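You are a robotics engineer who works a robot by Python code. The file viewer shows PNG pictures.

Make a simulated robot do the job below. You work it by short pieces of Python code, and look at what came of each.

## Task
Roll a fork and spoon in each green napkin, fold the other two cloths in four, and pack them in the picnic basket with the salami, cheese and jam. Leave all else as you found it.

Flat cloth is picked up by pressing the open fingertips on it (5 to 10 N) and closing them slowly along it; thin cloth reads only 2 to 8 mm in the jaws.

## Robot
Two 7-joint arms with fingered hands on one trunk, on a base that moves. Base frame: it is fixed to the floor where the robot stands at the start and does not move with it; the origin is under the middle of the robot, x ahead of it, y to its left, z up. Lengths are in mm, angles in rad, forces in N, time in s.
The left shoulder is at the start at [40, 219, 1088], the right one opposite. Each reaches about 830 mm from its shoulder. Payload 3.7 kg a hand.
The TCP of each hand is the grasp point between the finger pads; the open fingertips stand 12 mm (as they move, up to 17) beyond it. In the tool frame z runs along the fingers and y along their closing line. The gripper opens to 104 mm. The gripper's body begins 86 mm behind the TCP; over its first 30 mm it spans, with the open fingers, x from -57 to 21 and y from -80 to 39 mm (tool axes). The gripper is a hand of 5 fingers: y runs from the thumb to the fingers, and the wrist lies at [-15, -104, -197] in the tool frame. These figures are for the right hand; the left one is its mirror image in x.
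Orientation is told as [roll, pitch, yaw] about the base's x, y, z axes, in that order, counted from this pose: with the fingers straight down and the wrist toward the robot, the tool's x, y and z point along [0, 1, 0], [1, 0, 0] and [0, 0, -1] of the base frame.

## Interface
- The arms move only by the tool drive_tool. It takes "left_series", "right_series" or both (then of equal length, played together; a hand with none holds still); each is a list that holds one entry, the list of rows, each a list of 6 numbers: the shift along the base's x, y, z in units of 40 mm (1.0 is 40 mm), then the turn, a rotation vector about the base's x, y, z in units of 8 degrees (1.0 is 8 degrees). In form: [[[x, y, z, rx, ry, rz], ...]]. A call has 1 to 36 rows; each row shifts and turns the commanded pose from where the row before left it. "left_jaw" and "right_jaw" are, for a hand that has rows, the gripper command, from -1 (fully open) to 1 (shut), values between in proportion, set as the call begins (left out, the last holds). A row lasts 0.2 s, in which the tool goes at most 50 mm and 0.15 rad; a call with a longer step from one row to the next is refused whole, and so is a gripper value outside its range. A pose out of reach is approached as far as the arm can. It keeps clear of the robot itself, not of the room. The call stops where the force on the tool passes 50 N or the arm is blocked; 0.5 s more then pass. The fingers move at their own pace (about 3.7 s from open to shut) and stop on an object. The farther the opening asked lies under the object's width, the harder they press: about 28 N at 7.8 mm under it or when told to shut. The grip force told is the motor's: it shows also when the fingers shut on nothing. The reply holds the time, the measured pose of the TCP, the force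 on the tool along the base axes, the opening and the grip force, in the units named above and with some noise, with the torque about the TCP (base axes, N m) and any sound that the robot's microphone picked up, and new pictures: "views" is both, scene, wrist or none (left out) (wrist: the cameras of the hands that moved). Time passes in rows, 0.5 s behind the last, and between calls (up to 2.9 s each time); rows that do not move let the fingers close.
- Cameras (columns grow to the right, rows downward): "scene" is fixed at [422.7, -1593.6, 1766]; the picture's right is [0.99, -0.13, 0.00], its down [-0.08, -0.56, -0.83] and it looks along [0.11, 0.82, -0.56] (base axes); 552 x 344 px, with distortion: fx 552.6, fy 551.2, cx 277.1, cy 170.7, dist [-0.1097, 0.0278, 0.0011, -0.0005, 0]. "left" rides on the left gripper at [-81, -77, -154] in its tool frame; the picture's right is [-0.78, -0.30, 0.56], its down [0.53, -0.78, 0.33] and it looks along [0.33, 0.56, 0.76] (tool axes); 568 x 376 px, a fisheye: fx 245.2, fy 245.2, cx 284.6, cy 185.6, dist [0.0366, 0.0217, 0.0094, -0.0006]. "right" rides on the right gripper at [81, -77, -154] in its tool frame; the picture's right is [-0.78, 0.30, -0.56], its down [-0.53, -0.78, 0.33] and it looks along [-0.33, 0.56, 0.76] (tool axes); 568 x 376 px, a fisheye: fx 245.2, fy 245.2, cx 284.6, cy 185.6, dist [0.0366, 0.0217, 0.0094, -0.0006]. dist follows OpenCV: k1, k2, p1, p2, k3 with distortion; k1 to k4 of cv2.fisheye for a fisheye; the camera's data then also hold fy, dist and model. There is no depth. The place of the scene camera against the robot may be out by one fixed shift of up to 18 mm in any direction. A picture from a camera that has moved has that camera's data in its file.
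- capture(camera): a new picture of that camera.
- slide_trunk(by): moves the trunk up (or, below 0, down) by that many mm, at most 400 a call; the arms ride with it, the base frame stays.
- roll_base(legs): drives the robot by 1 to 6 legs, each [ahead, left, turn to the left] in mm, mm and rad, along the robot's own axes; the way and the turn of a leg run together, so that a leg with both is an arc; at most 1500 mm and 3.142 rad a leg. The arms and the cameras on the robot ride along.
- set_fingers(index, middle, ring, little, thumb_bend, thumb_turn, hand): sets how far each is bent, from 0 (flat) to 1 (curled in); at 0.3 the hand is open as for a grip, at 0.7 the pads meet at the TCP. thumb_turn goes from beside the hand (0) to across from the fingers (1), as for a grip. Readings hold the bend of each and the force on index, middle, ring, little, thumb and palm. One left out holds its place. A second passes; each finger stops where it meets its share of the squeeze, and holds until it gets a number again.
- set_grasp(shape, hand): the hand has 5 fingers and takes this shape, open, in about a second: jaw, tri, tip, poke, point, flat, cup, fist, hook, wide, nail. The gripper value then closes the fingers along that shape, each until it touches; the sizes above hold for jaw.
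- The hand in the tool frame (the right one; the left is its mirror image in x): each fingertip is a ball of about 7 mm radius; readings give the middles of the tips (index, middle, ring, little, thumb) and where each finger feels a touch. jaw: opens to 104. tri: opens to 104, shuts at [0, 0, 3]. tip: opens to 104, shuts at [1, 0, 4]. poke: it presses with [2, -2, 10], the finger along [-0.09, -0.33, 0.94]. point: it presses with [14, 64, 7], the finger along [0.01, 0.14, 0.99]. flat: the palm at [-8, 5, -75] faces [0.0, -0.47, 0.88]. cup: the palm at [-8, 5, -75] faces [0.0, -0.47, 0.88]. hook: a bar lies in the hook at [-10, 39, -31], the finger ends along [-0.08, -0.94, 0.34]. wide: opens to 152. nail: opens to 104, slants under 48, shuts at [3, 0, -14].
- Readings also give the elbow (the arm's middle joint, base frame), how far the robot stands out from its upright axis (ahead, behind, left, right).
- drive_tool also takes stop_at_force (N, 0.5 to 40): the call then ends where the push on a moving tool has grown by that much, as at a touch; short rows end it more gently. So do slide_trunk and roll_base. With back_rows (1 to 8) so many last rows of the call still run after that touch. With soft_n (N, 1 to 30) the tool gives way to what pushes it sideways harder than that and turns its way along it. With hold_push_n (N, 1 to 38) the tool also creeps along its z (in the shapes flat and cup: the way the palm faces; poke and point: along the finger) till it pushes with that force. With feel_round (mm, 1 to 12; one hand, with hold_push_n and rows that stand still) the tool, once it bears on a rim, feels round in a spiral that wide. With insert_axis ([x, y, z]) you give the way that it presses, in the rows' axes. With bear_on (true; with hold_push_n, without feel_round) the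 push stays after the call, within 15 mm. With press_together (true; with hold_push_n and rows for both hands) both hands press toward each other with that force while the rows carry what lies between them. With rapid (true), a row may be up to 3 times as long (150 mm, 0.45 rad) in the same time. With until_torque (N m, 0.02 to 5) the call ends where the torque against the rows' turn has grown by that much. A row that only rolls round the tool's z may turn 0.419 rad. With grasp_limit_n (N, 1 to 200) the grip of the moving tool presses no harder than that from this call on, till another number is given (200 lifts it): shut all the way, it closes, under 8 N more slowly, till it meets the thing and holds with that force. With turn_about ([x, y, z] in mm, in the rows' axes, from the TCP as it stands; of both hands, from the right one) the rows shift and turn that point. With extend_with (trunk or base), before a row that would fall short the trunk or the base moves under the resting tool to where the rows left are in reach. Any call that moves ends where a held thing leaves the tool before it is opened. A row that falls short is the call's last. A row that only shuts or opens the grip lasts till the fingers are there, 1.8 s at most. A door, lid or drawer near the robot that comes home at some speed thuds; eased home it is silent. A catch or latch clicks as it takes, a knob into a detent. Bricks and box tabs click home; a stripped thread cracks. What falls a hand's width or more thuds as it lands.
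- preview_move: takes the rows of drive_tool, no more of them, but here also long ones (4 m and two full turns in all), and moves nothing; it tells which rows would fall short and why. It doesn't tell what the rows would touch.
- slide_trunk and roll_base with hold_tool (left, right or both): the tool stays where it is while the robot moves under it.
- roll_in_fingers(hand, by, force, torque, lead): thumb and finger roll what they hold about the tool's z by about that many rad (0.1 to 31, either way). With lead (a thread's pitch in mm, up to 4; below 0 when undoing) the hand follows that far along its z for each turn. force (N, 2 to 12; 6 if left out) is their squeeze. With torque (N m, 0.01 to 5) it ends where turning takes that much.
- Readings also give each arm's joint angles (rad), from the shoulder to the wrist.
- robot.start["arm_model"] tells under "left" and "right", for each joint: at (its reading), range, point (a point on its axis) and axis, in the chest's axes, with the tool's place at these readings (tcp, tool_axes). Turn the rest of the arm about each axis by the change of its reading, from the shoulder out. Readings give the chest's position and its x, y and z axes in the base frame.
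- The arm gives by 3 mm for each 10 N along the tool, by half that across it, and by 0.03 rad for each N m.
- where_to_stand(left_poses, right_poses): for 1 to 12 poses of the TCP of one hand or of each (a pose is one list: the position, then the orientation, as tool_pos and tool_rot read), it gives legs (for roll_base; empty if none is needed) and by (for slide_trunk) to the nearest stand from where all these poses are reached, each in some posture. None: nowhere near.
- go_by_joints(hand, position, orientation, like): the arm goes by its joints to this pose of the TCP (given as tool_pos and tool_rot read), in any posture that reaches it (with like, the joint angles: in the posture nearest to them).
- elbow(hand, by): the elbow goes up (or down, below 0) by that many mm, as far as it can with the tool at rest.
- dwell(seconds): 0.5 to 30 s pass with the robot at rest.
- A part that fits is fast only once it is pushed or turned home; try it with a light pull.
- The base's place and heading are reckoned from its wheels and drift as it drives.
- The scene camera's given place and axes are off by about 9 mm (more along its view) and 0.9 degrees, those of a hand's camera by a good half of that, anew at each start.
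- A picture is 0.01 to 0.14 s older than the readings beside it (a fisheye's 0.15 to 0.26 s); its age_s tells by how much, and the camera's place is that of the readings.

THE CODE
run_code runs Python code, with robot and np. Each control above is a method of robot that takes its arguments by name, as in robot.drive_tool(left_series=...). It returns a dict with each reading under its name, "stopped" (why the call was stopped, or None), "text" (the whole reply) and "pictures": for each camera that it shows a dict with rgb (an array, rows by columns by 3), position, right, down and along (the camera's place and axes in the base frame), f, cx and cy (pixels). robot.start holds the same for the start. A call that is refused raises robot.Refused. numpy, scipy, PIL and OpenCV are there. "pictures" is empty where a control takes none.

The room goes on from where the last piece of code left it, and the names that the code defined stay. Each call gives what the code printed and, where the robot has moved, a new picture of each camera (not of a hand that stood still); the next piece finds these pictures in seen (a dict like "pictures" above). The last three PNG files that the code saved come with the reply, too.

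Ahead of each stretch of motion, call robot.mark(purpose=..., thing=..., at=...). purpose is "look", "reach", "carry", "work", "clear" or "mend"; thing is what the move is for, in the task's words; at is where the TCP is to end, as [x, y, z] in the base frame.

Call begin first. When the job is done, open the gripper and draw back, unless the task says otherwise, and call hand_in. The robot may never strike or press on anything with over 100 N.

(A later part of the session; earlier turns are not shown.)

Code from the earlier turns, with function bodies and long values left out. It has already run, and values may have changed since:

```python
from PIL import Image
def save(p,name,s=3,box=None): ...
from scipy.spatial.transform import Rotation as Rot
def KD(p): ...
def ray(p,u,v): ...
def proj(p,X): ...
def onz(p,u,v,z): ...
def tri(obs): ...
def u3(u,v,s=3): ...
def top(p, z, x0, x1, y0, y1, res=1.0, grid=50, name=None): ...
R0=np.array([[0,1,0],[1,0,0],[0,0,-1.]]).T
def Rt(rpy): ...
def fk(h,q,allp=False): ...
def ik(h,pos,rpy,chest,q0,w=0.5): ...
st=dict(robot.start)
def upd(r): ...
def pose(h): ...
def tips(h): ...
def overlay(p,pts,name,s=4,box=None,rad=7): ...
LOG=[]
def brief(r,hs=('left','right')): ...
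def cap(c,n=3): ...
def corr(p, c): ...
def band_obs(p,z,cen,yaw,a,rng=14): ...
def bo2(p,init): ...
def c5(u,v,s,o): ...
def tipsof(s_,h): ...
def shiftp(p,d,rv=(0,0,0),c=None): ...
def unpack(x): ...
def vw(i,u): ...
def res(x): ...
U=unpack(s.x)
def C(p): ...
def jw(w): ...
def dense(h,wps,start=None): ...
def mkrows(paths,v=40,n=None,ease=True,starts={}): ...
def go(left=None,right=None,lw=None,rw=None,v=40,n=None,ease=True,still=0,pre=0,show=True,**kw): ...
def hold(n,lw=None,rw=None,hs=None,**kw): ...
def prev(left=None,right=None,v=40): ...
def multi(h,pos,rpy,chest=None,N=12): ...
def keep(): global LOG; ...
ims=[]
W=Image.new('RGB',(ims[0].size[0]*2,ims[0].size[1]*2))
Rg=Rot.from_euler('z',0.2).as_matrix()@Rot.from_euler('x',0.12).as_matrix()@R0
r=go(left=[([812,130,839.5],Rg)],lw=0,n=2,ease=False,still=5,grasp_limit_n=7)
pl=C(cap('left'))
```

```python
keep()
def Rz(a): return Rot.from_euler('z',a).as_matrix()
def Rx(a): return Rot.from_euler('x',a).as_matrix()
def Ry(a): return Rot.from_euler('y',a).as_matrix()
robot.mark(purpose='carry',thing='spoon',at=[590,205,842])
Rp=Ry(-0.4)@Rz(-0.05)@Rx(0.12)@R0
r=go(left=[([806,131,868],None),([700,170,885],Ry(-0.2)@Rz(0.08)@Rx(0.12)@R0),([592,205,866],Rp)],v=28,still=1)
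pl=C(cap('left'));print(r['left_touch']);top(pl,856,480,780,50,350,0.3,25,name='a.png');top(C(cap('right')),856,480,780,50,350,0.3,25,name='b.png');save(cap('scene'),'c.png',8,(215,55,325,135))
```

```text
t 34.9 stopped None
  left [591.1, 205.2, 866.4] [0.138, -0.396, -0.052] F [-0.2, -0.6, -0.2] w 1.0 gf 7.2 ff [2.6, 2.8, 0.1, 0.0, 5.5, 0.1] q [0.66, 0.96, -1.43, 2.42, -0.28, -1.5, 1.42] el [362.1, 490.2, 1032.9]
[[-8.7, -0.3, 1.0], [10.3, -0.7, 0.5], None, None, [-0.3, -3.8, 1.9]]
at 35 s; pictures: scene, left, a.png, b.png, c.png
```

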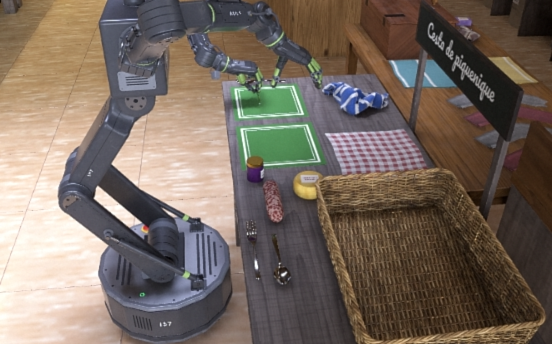

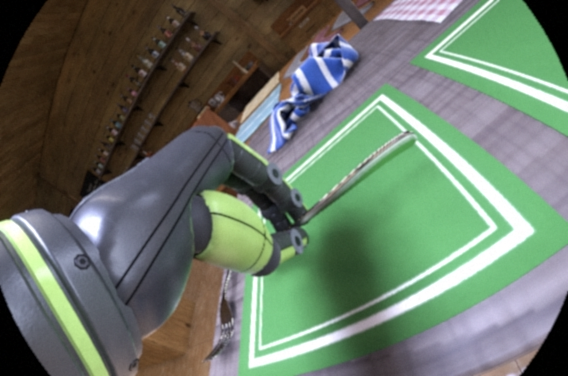

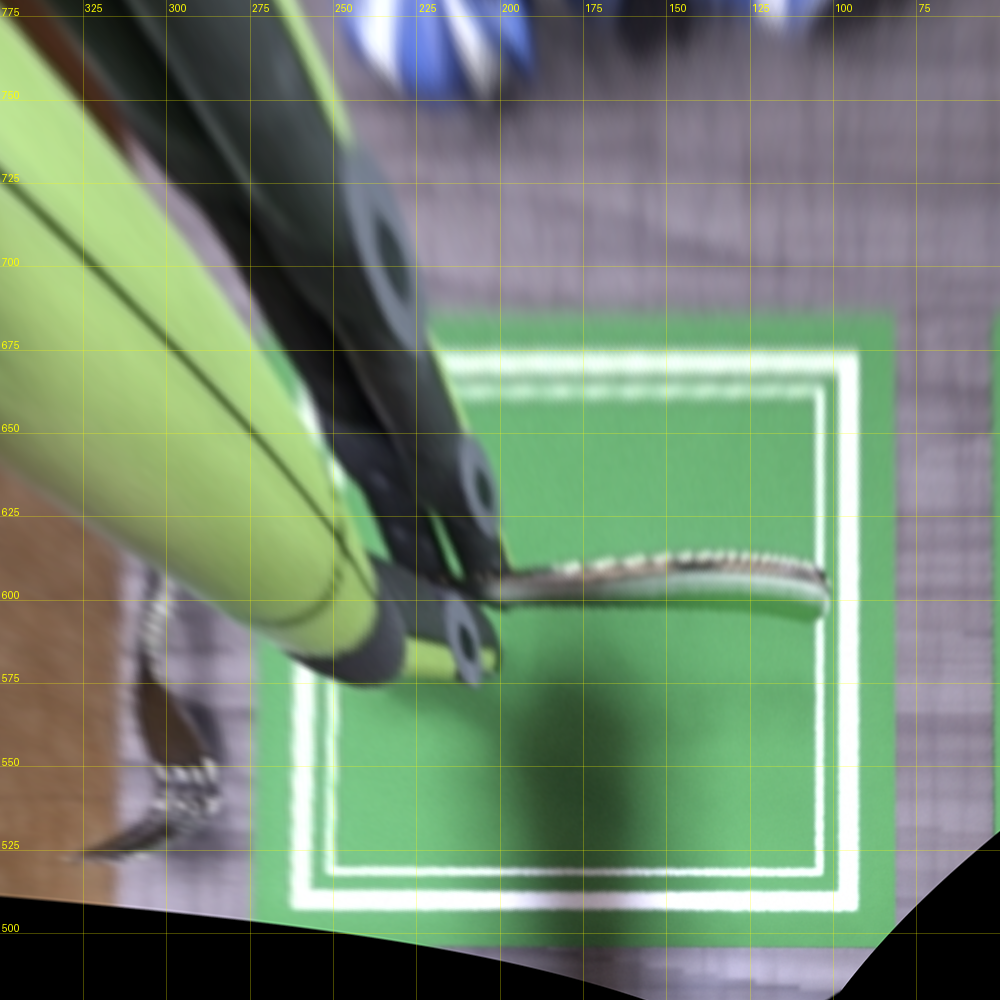

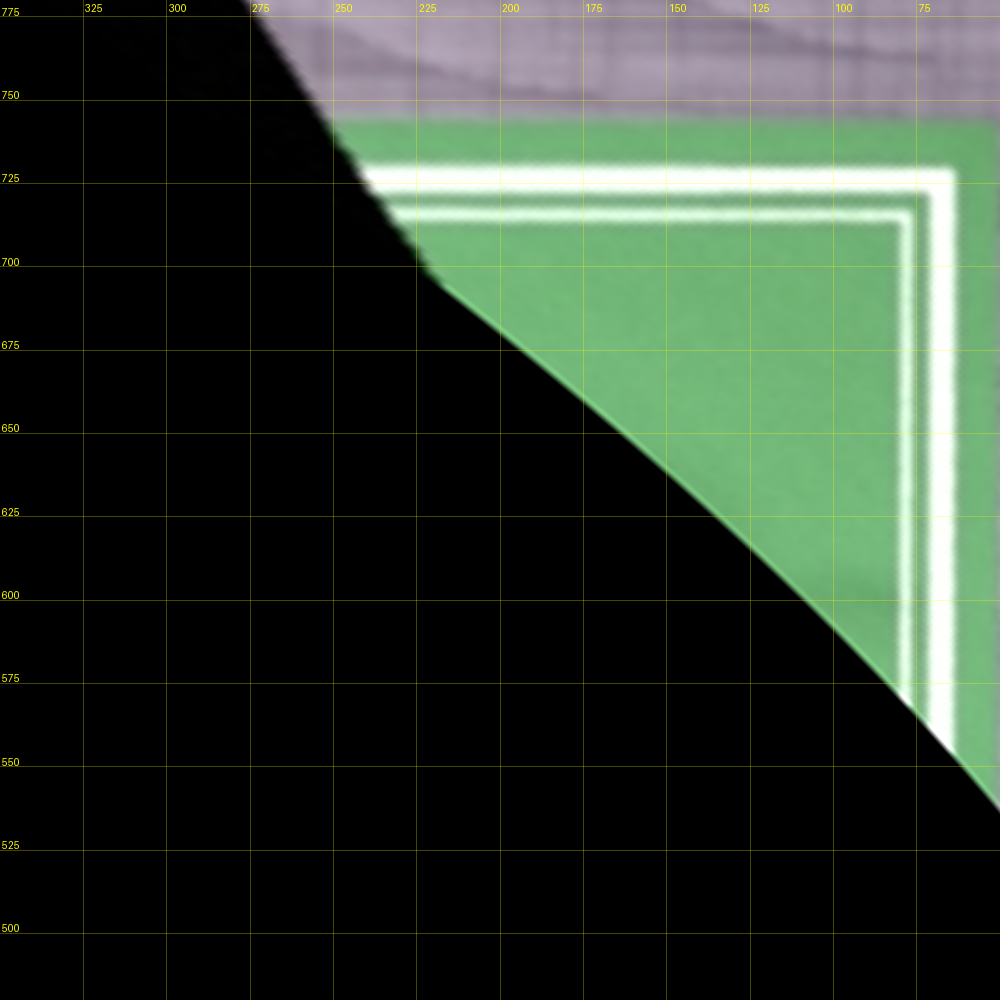

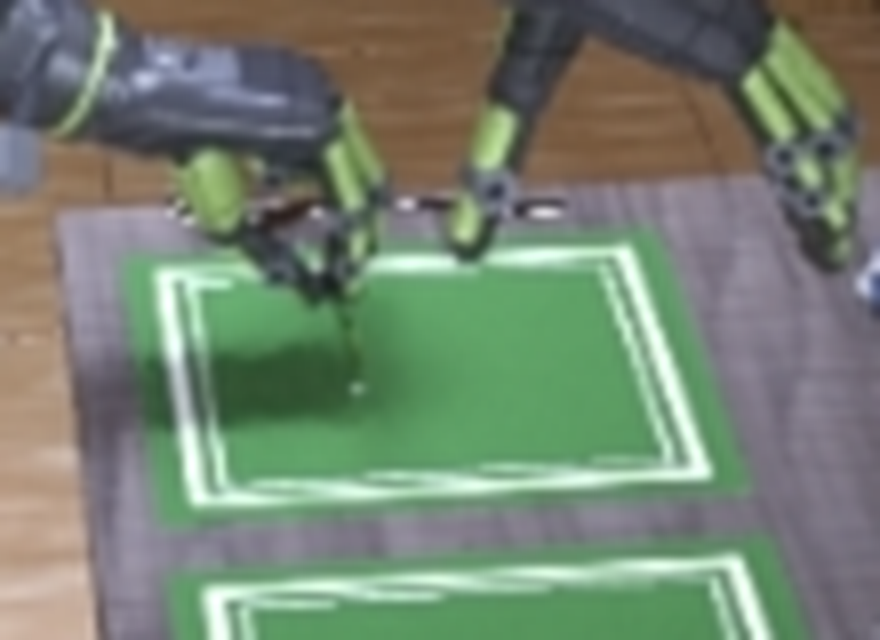

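```python
keep()
ps=C(cap('scene'))
E,e=tri([(ps,*c5(358,388,8,(215,55))),(pl,*proj(pl,[601,103,856])[0])]);print(E,e)
p,Rr=pose('left');Et=Rr.T@(E-p);print('in tool',Et)
for yaw in (0,-0.05,-0.1,0.05):
  for rl in (0.12,0.06):
    Rp=Ry(0.35)@Rz(yaw)@Rx(rl)@R0;print(yaw,rl,Rp@Et)
top(pl,822,480,780,50,400,0.3,25,name='a.png')
```

```text
[593.3 103.6 860.6] [1.2, 1.2]
in tool [-101.518    4.662   -5.784]
0 0.12 [   2.181 -101.48    -7.62 ]
0 0.06 [   4.272 -101.682   -1.893]
-0.05 0.12 [  -2.589 -101.586   -5.879]
-0.05 0.06 [  -0.508 -101.788   -0.148]
-0.1 0.12 [  -7.357 -101.439   -4.138]
-0.1 0.06 [  -5.286 -101.639    1.596]
0.05 0.12 [   6.94  -101.12    -9.357]
0.05 0.06 [   9.04  -101.322   -3.634]
at 35 s; pictures: a.png
```

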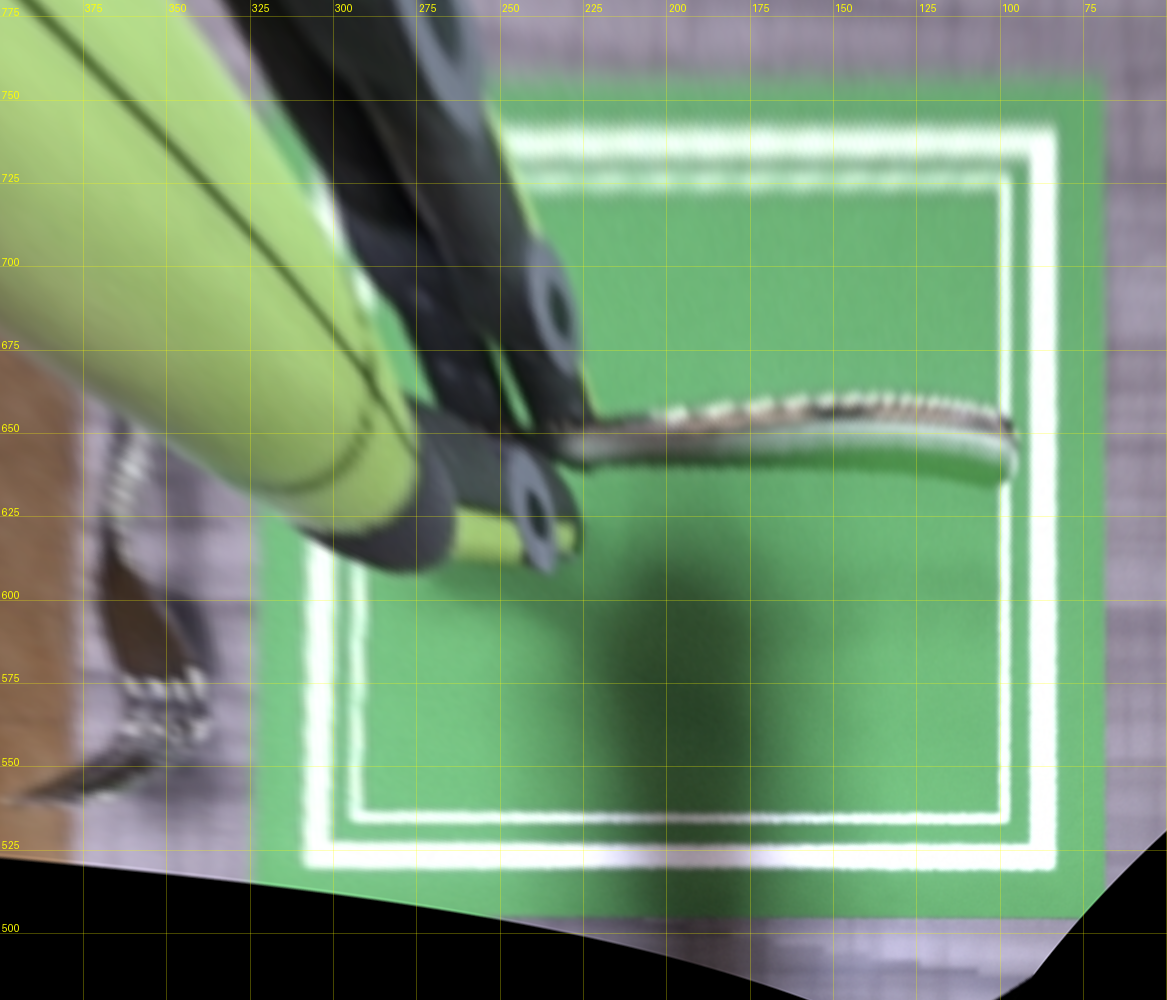

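```python
Rp=Ry(0.35)@Rz(0)@Rx(0.12)@R0
r=go(left=[([586,204,856],Ry(0.2)@Rz(0)@Rx(0.12)@R0),([585,203,841],Rp)],v=45,still=1)
robot.mark(purpose='clear',thing='spoon',at=[585,215,885])
r=hold(2,lw=26)
prev(left=[([585,215,885],[0,0.1,-0.2]),([620,352,885],[0,0,-1.57])])
prev(left=[([585,215,885],[0,0.1,0.2]),([620,352,885],[0,0,1.57])])
pl=C(cap('left'));top(pl,830,480,780,50,400,0.3,25,name='a.png')
```

```text
t 37.4 stopped None
  left [585.9, 202.6, 840.2] [0.12, 0.344, -0.003] F [0.1, 0.4, -0.2] w 1.0 gf 7.3 ff [2.2, 3.1, 0.0, 0.1, 5.5, 0.1] q [0.92, 0.82, -1.24, 2.1, 0.79, -1.61, 1.11] el [426.0, 459.0, 1052.0]
t 39.1 stopped None
  left [585.9, 202.4, 840.4] [0.12, 0.344, -0.003] F [0.0, 0.4, 0.3] w 27.8 gf 0.1 ff [0.0, 0.0, 0.0, 0.0, 0.1, 0.1] q [0.92, 0.82, -1.24, 2.1, 0.79, -1.61, 1.11] el [426.0, 459.0, 1052.0]
every row is in reach
left fingertips at the last pose, as now bent (base frame): [[611.0, 332.0, 881.0], [628.0, 332.0, 881.0], [645.0, 359.0, 941.0], [656.0, 360.0, 947.0], [620.0, 373.0, 883.0]]
every row is in reach
left fingertips at the last pose, as now bent (base frame): [[629.0, 372.0, 881.0], [612.0, 372.0, 881.0], [595.0, 345.0, 941.0], [584.0, 344.0, 947.0], [620.0, 331.0, 883.0]]
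at 39 s; pictures: scene, left, a.png
```

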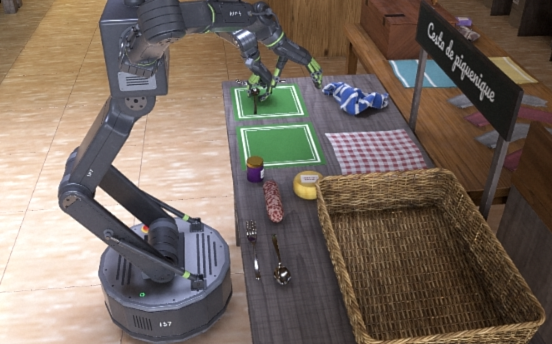

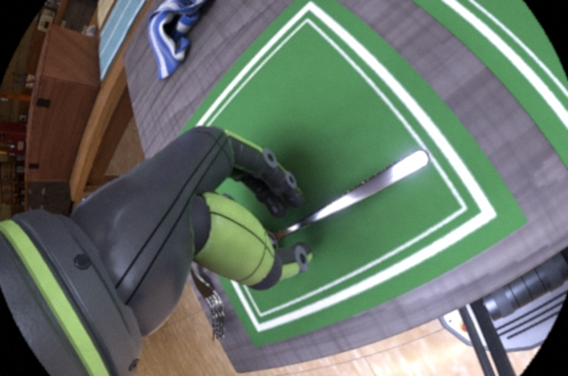

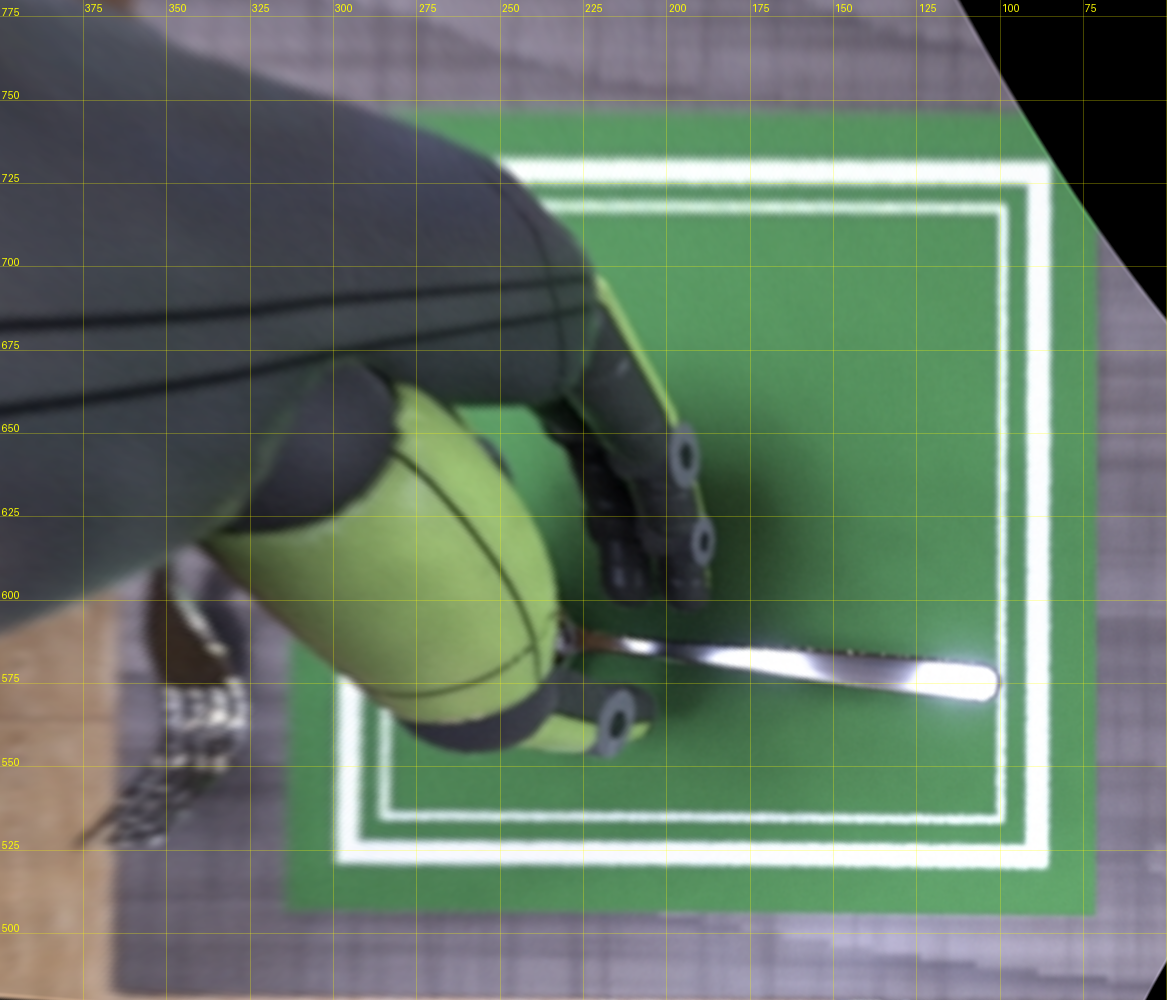

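```python
keep()
for i,(p,s_) in enumerate(LOG): print(i,p['cam'],s_['time_s'],p['position'].round())
idx=[i for i,(p,s_) in enumerate(LOG) if p['cam']=='left']
vs=[vw(2,U),vw(4,U),LOG[idx[-2]][0],pl,C(cap('scene'))]
ims=[top(q,821,500,740,300,420,0.3,10) for q in vs]
W=Image.new('RGB',(ims[0].size[0]*5,ims[0].size[1]))
for i,m in enumerate(ims): W.paste(m,(i*m.size[0],0))
W.save('a.png');print([q['position'].round() for q in vs])
```

```text
0 left 8.6 [ 726.   65. 1017.]
1 scene 15.1 [  417. -1594.  1766.]
2 right 15.1 [ 577. -164. 1257.]
3 left 15.1 [728.  68. 957.]
4 scene 16.8 [  417. -1594.  1766.]
5 right 16.8 [ 578. -163. 1257.]
6 left 16.8 [728.  68. 978.]
7 left 23.2 [ 728.   77. 1006.]
8 scene 27.7 [  417. -1594.  1766.]
9 right 27.7 [ 578. -163. 1257.]
10 left 27.7 [768.  47. 978.]
11 scene 31.9 [  417. -1594.  1766.]
12 right 31.9 [ 578. -163. 1257.]
13 left 31.9 [758.  29. 973.]
14 scene 34.9 [  417. -1594.  1766.]
15 right 34.9 [ 578. -163. 1257.]
16 left 34.9 [469. 121. 960.]
17 scene 39.1 [  417. -1594.  1766.]
18 right 39.1 [ 578. -163. 1257.]
19 left 39.1 [563. 114. 991.]
[array([ 505.,   41., 1187.]), array([ 707.,   62., 1287.]), array([469., 121., 960.]), array([563., 114., 991.]), array([  417., -1594.,  1766.])]
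at 39 s; pictures: a.png
```

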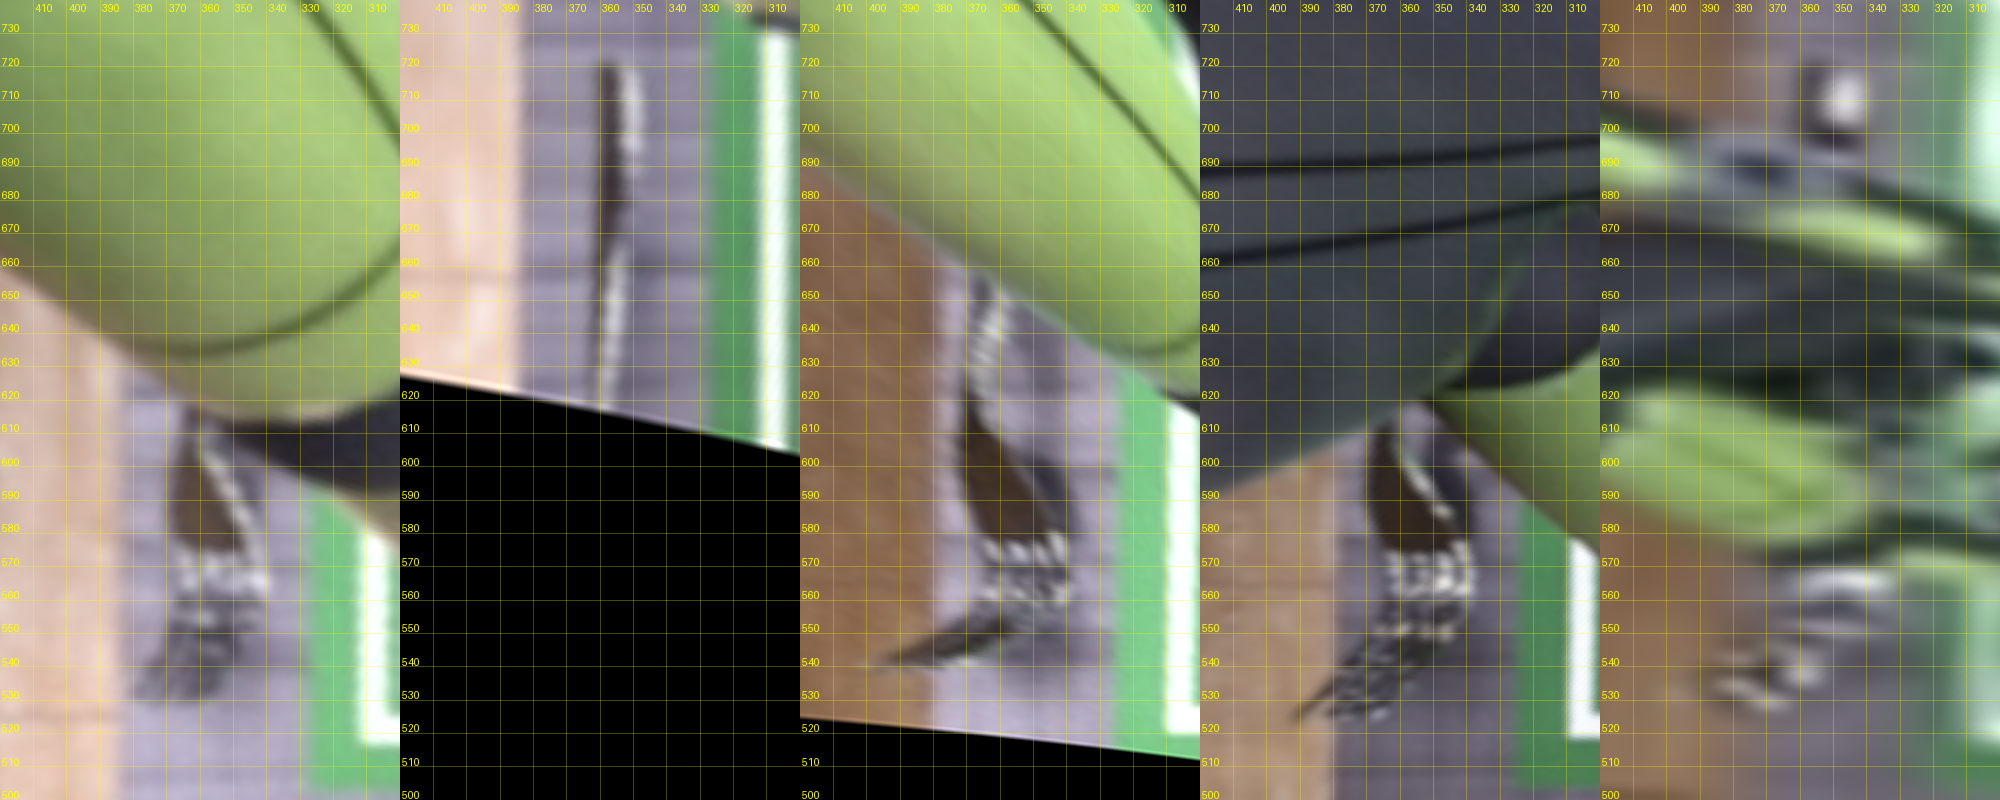

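```python
robot.mark(purpose='reach',thing='fork',at=[628,354,833])
r=go(left=[([586,206,872],[0.1,0.25,-0.1]),([612,300,885],[0,0,-1.1]),([628,354,860],[0,0,-1.57])],lw=26,v=46,still=1)
pl=C(cap('left'));LOG.append((pl,dict(st)));top(pl,829,480,780,200,420,0.25,10,name='a.png')
```

```text
t 42.4 stopped None
  left [627.4, 354.9, 859.5] [-0.005, -0.007, -1.574] F [0.0, -0.2, 0.4] w 28.0 gf 0.2 ff [0.0, 0.1, 0.0, 0.0, 0.1, 0.0] q [0.92, 1.15, -1.1, 1.48, 1.99, -1.28, -1.44] el [360.2, 522.9, 1107.0]
at 42 s; pictures: scene, left, a.png
```

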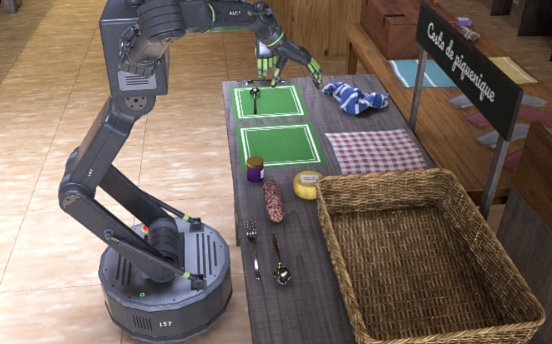

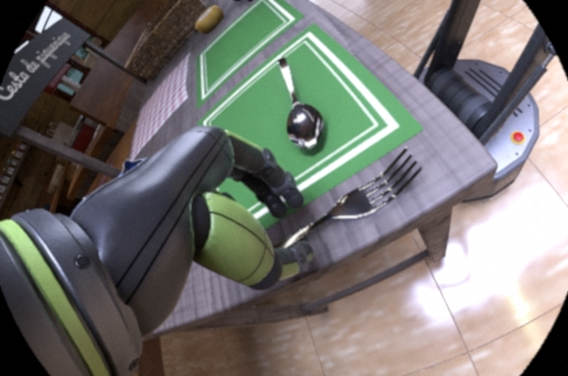

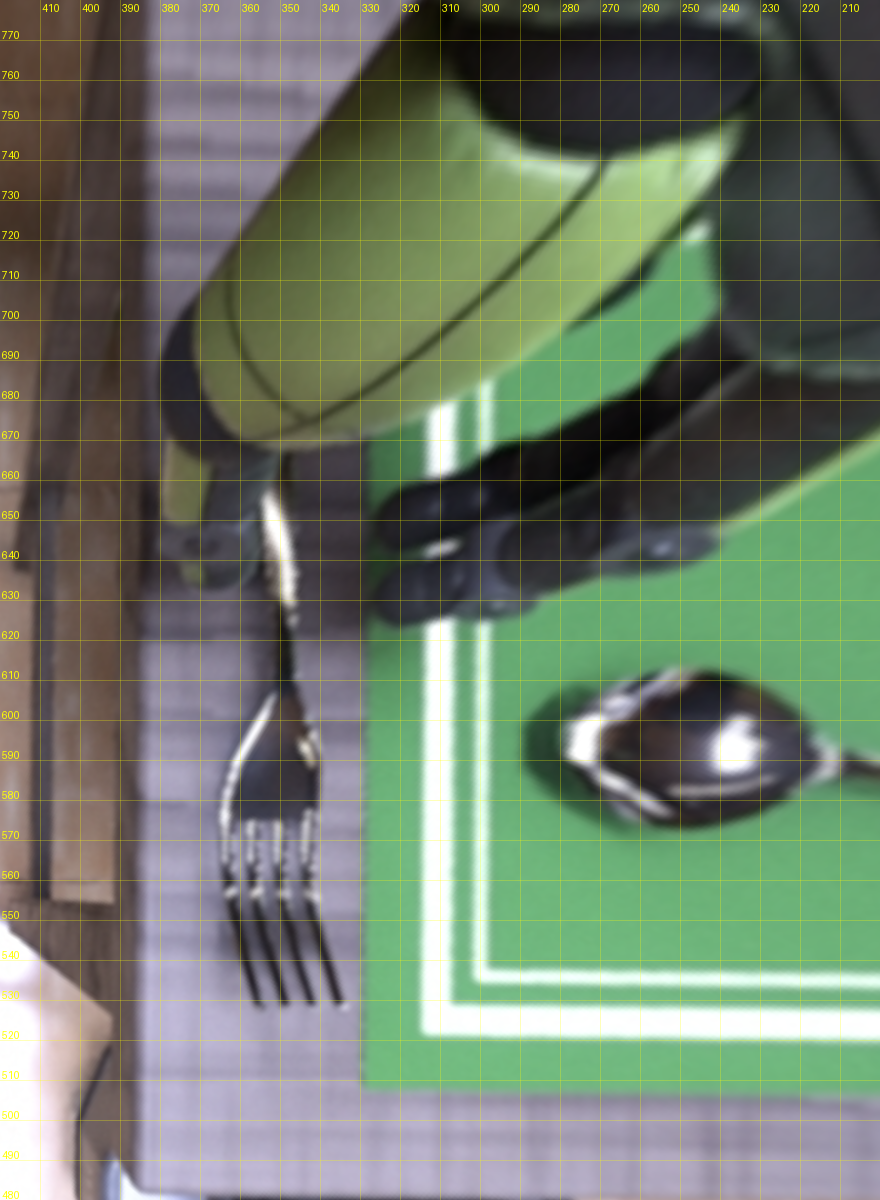

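```python
Rg=Ry(0.07)@Rz(-1.571)@R0
r=go(left=[([625,350,835],Rg)],v=12,ease=False,still=1)
r=hold(5,lw=0,grasp_limit_n=7)
print(r.get('left_touch'),tips('left'))
pl=C(cap('left'));overlay(pl,tips('left')[[0,1,4]],'a.png',5,(200,100,470,320))
```

```text
t 43.9 stopped None
  left [625.5, 349.4, 835.4] [-0.066, 0.006, -1.569] F [0.1, 0.0, 0.3] w 28.0 gf 0.1 ff [0.1, 0.0, 0.1, 0.1, 0.0, 0.1] q [0.91, 1.09, -1.12, 1.42, 1.96, -1.3, -1.42] el [371.1, 513.8, 1095.1]
t 46.5 stopped None
  left [625.6, 349.5, 836.2] [-0.066, 0.006, -1.569] F [0.3, 0.3, 2.2] w 1.0 gf 6.8 ff [2.8, 3.8, 0.1, 0.0, 7.1, 0.1] q [0.91, 1.09, -1.12, 1.42, 1.96, -1.3, -1.42] el [372.0, 513.8, 1095.0]
[[-9.3, 1.8, 4.7], [8.3, 1.8, 4.7], None, None, [0.3, -5.2, 4.7]] [[615.875 343.302 832.898]
 [633.212 342.343 831.345]
 [655.739 355.673 899.688]
 [666.594 355.172 903.176]
 [625.277 359.918 833.176]]
at 47 s; pictures: scene, left, a.png
```

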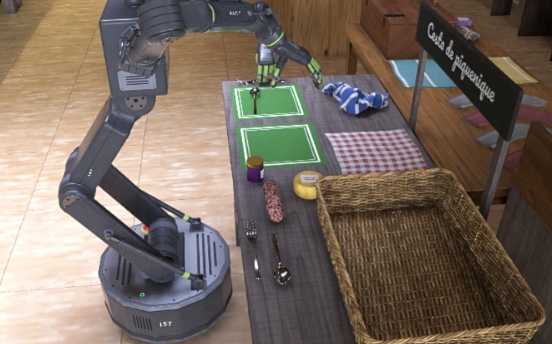

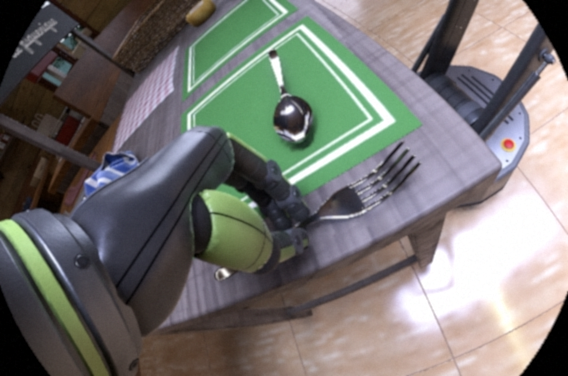

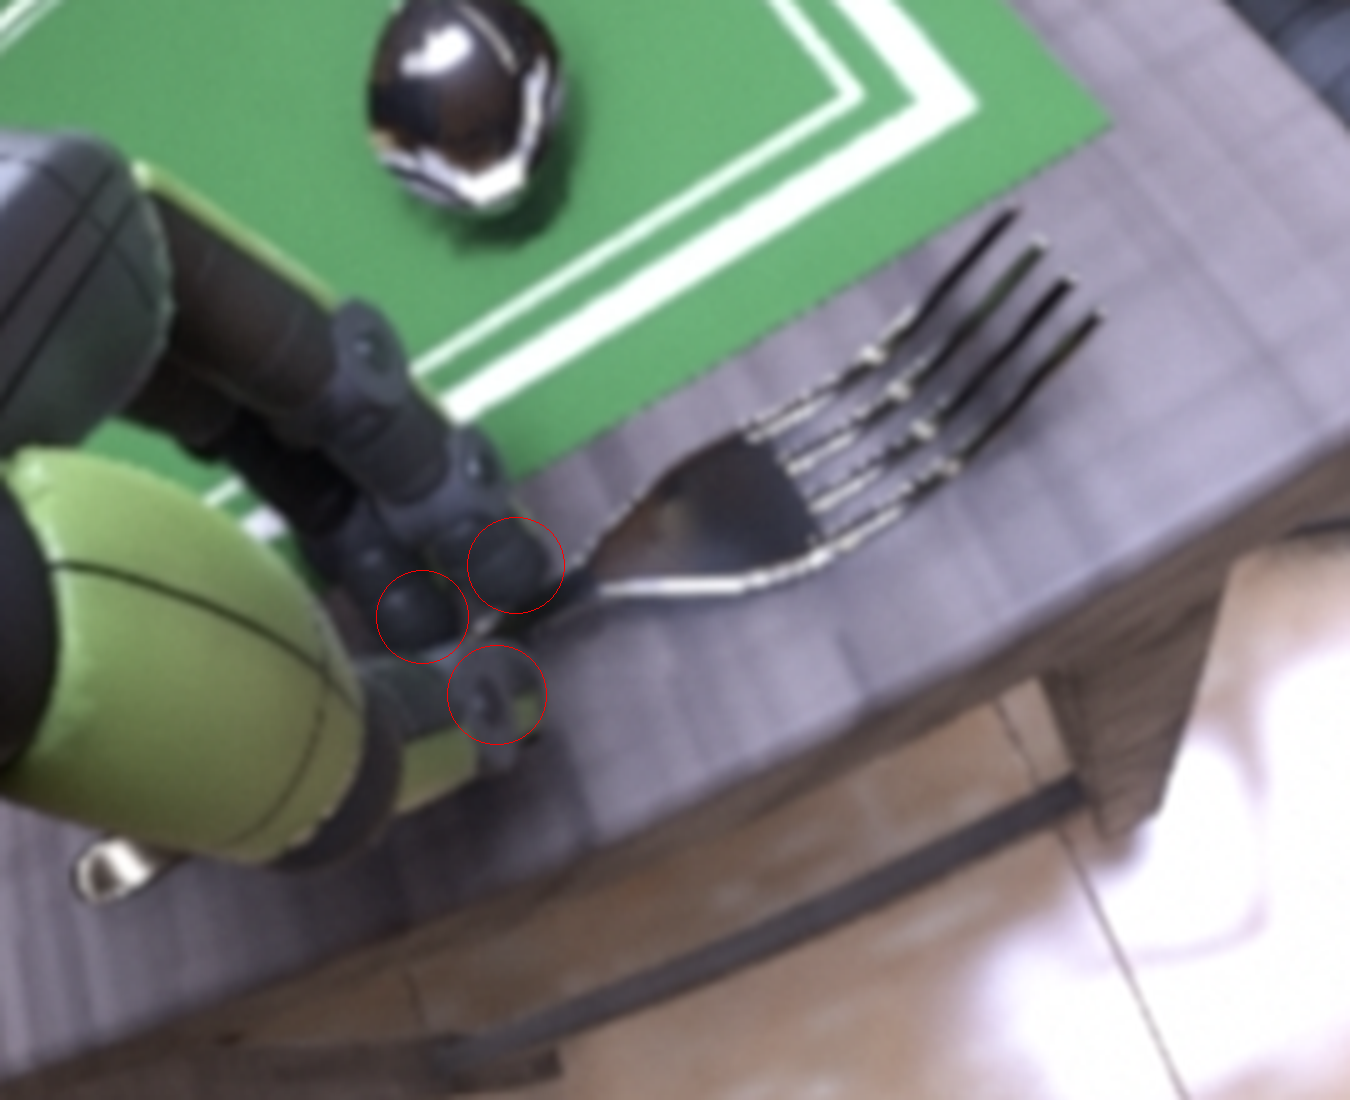

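```python
keep()
robot.mark(purpose='carry',thing='fork',at=[594,196,850])
r=go(left=[([623,345,868],[-0.066,0,-1.45]),([603,250,880],[-0.066,0,-0.5]),([595,197,866],[-0.05,0,0])],v=44,still=1)
print(r.get('left_touch'))
pl=C(cap('left'));top(pl,858,480,780,50,350,0.3,25,name='a.png')
```

```text
t 47.6 stopped stopped in row 3 (left hand): the held thing left the tool; the commanded pose is now the measured one
  left [621.1, 338.9, 870.4] [-0.068, 0.0, -1.356] F [0.2, 0.0, 0.1] w 0.6 gf 2.6 ff [0.0, 0.0, 0.0, 0.1, 0.0, 0.0] q [0.9, 1.2, -1.09, 1.6, 1.96, -1.17, -1.15] el [347.2, 529.9, 1114.1]
None
at 48 s; pictures: scene, left, a.png
```

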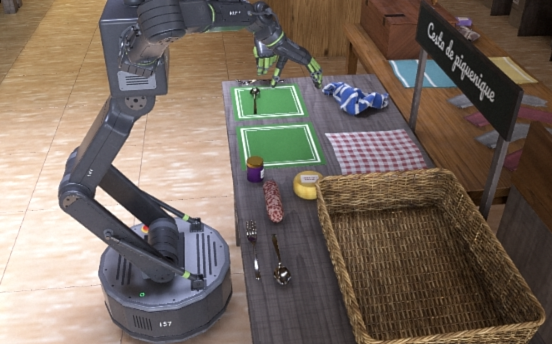

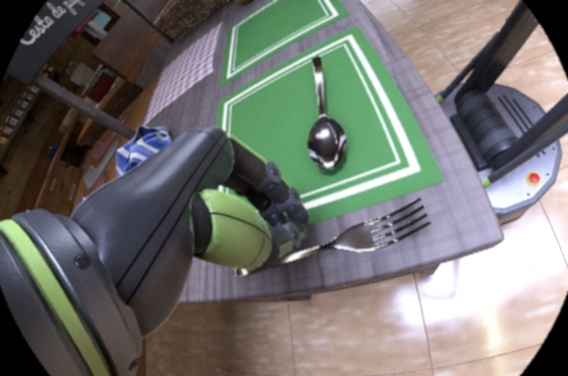

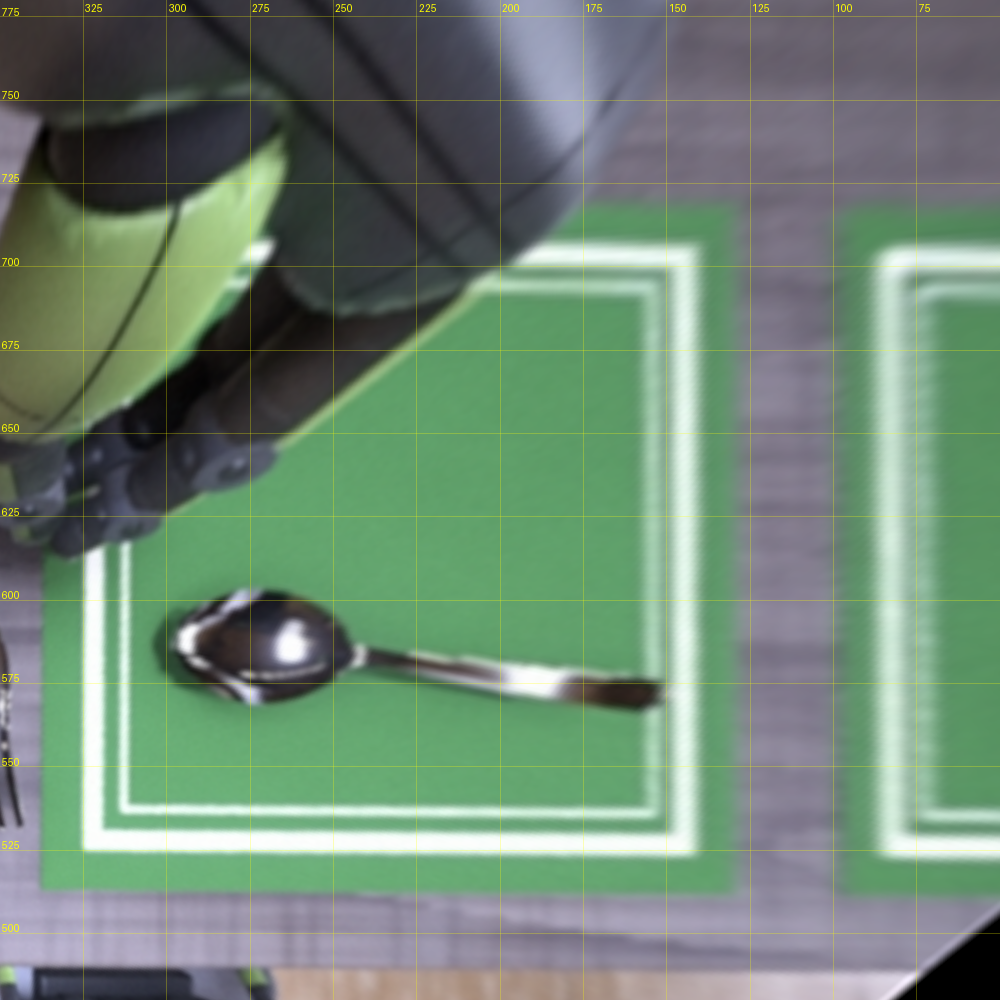

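```python
keep()
top(pl,830,500,740,300,420,0.25,10,name='a.png')
robot.mark(purpose='mend',thing='fork',at=[624,350,832])
r=go(left=[([623,349,852],Rg),([623,350,832.3],Rg)],lw=26,v=12,ease=False,still=1)
pl=C(cap('left'));top(pl,830,500,740,300,420,0.25,10,name='b.png');print(tips('left'))
```

```text
t 49.9 stopped None
  left [622.4, 349.4, 833.4] [-0.07, -0.004, -1.571] F [-0.8, -0.3, 3.2] w 24.8 gf 0.0 ff [0.0, 2.9, 0.0, 0.0, 0.1, 0.1] q [0.88, 1.09, -1.09, 1.42, 1.96, -1.31, -1.43] el [369.0, 514.1, 1092.1]
[[613.215 329.293 831.217]
 [631.87  330.284 829.905]
 [651.164 356.311 887.594]
 [663.677 357.925 891.622]
 [621.888 370.488 830.244]]
at 50 s; pictures: scene, left, a.png, b.png
```

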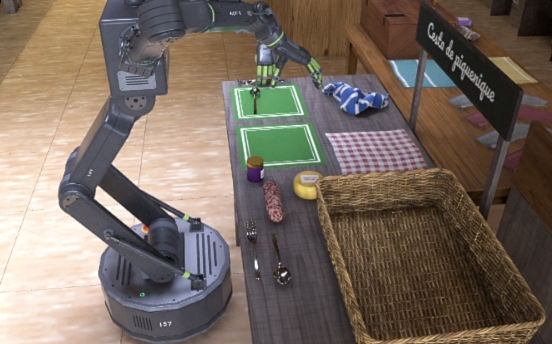

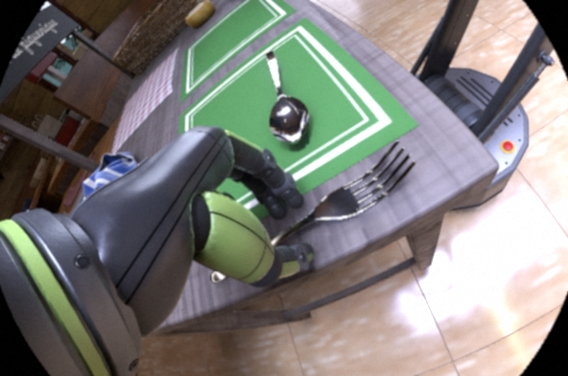

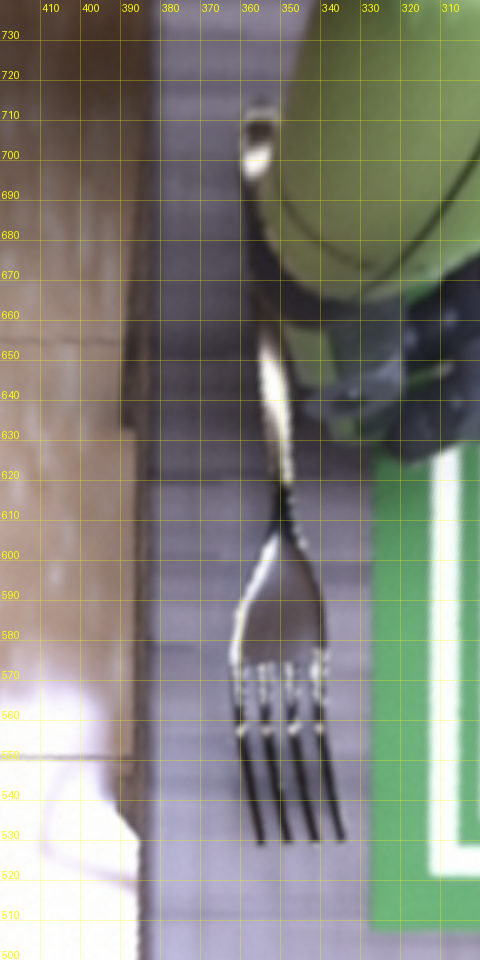

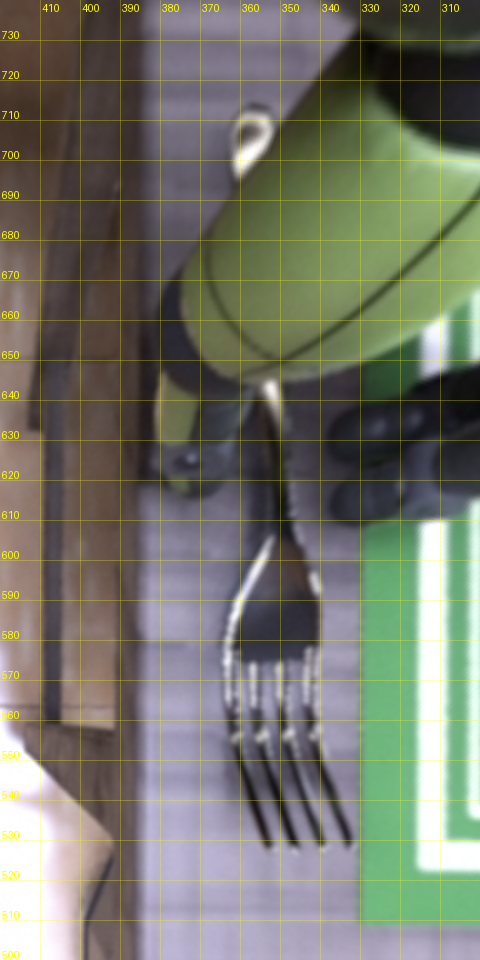

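```python
r=go(left=[([622,351,833],None)],n=1,ease=False,lw=0,still=5,grasp_limit_n=7)
print(r.get('left_touch'),st['left_fingertips'])
pl=C(cap('left'));overlay(pl,tips('left')[[0,1,4]],'a.png',5,(200,100,470,320))
```

```text
t 51.6 stopped None
  left [622.2, 351.5, 833.0] [-0.07, -0.002, -1.571] F [0.2, -0.7, 3.3] w 3.6 gf 6.9 ff [3.9, 4.5, 0.0, 0.0, 9.5, 0.0] q [0.88, 1.09, -1.09, 1.42, 1.96, -1.31, -1.44] el [369.0, 514.1, 1092.1]
[[-7.8, 3.0, 3.5], [8.5, 4.8, 4.8], None, None, [-0.7, -5.8, 4.7]] [[-7.7, 9.6, 4.2], [8.0, 9.0, 2.4], [24.8, -7.5, -61.4], [36.3, -8.1, -66.1], [-1.4, -8.8, 2.4]]
at 52 s; pictures: scene, left, a.png
```

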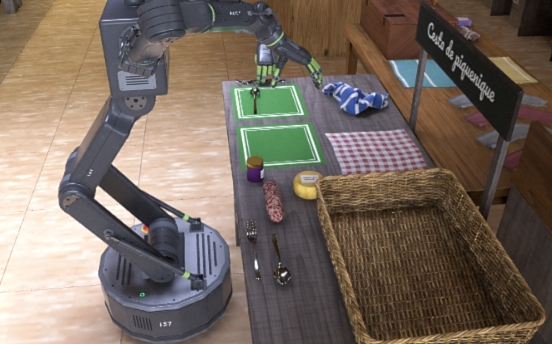

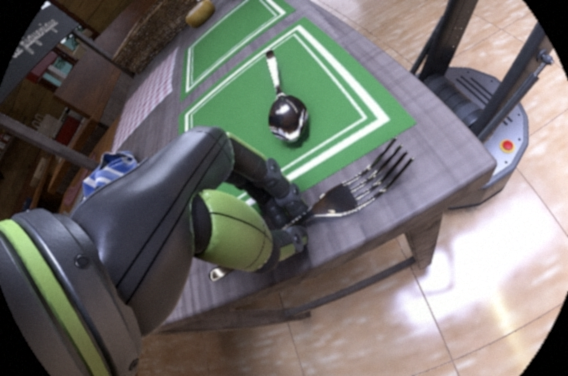

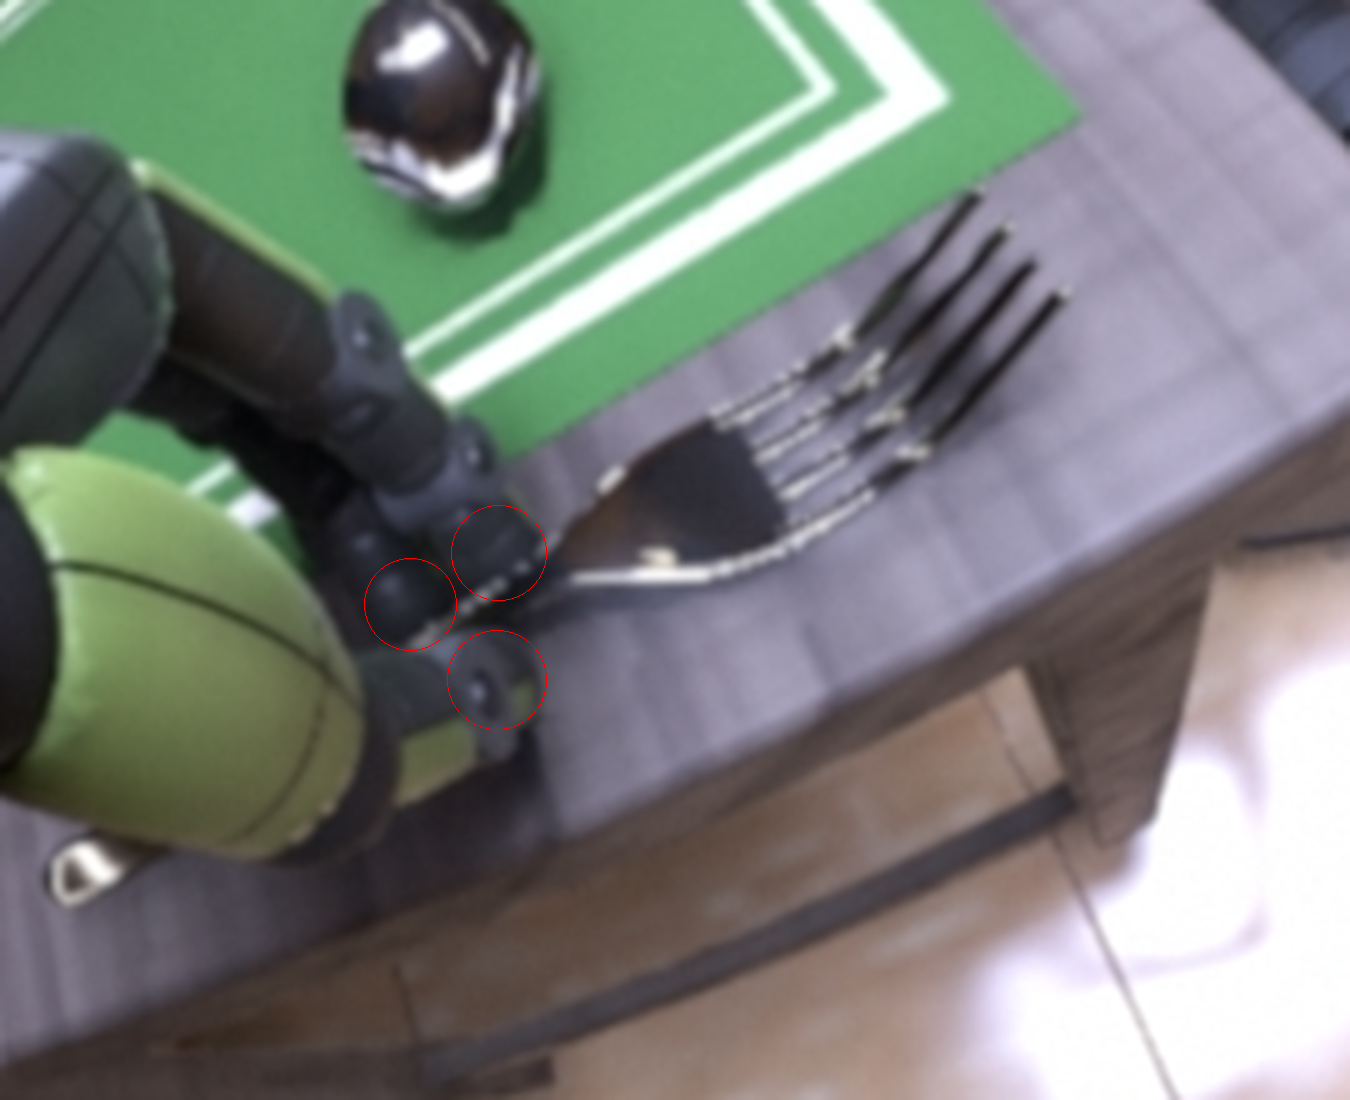

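```python
keep()
robot.mark(purpose='carry',thing='fork',at=[594,196,850])
r=go(left=[([622,351,858],None)],v=7,ease=False)
print(r.get('left_touch'))
if not r['stopped'] and st['left_finger forces'][4]>2:
    r=go(left=[([612,300,872],[-0.066,0,-1.05]),([602,245,874],[-0.066,0,-0.5]),([595,199,866],[-0.05,0,0])],v=42,still=1)
    print(r.get('left_touch'))
pl=C(cap('left'));top(pl,858,480,780,50,350,0.3,25,name='a.png')
```

```text
t 52.9 stopped None
  left [621.8, 351.8, 857.1] [-0.072, -0.002, -1.571] F [0.0, 0.0, -0.2] w 3.2 gf 7.3 ff [3.7, 2.8, 0.0, 0.0, 6.3, 0.1] q [0.91, 1.12, -1.07, 1.46, 1.97, -1.34, -1.39] el [365.9, 518.1, 1099.9]
[[-7.7, 3.8, 2.9], [8.6, 3.5, 3.4], None, None, [-0.4, -2.8, 3.1]]
t 56.8 stopped None
  left [595.1, 198.0, 865.3] [-0.047, -0.002, 0.0] F [0.0, -0.2, -0.5] w 2.0 gf 6.9 ff [2.7, 3.5, 0.0, 0.1, 6.5, 0.0] q [0.74, 0.98, -1.16, 2.33, 0.44, -1.39, 1.28] el [375.0, 492.9, 1050.9]
[[-8.7, 2.6, 3.9], [9.2, 3.7, 3.2], None, None, [-0.1, -3.0, 4.4]]
at 57 s; pictures: scene, left, a.png
```

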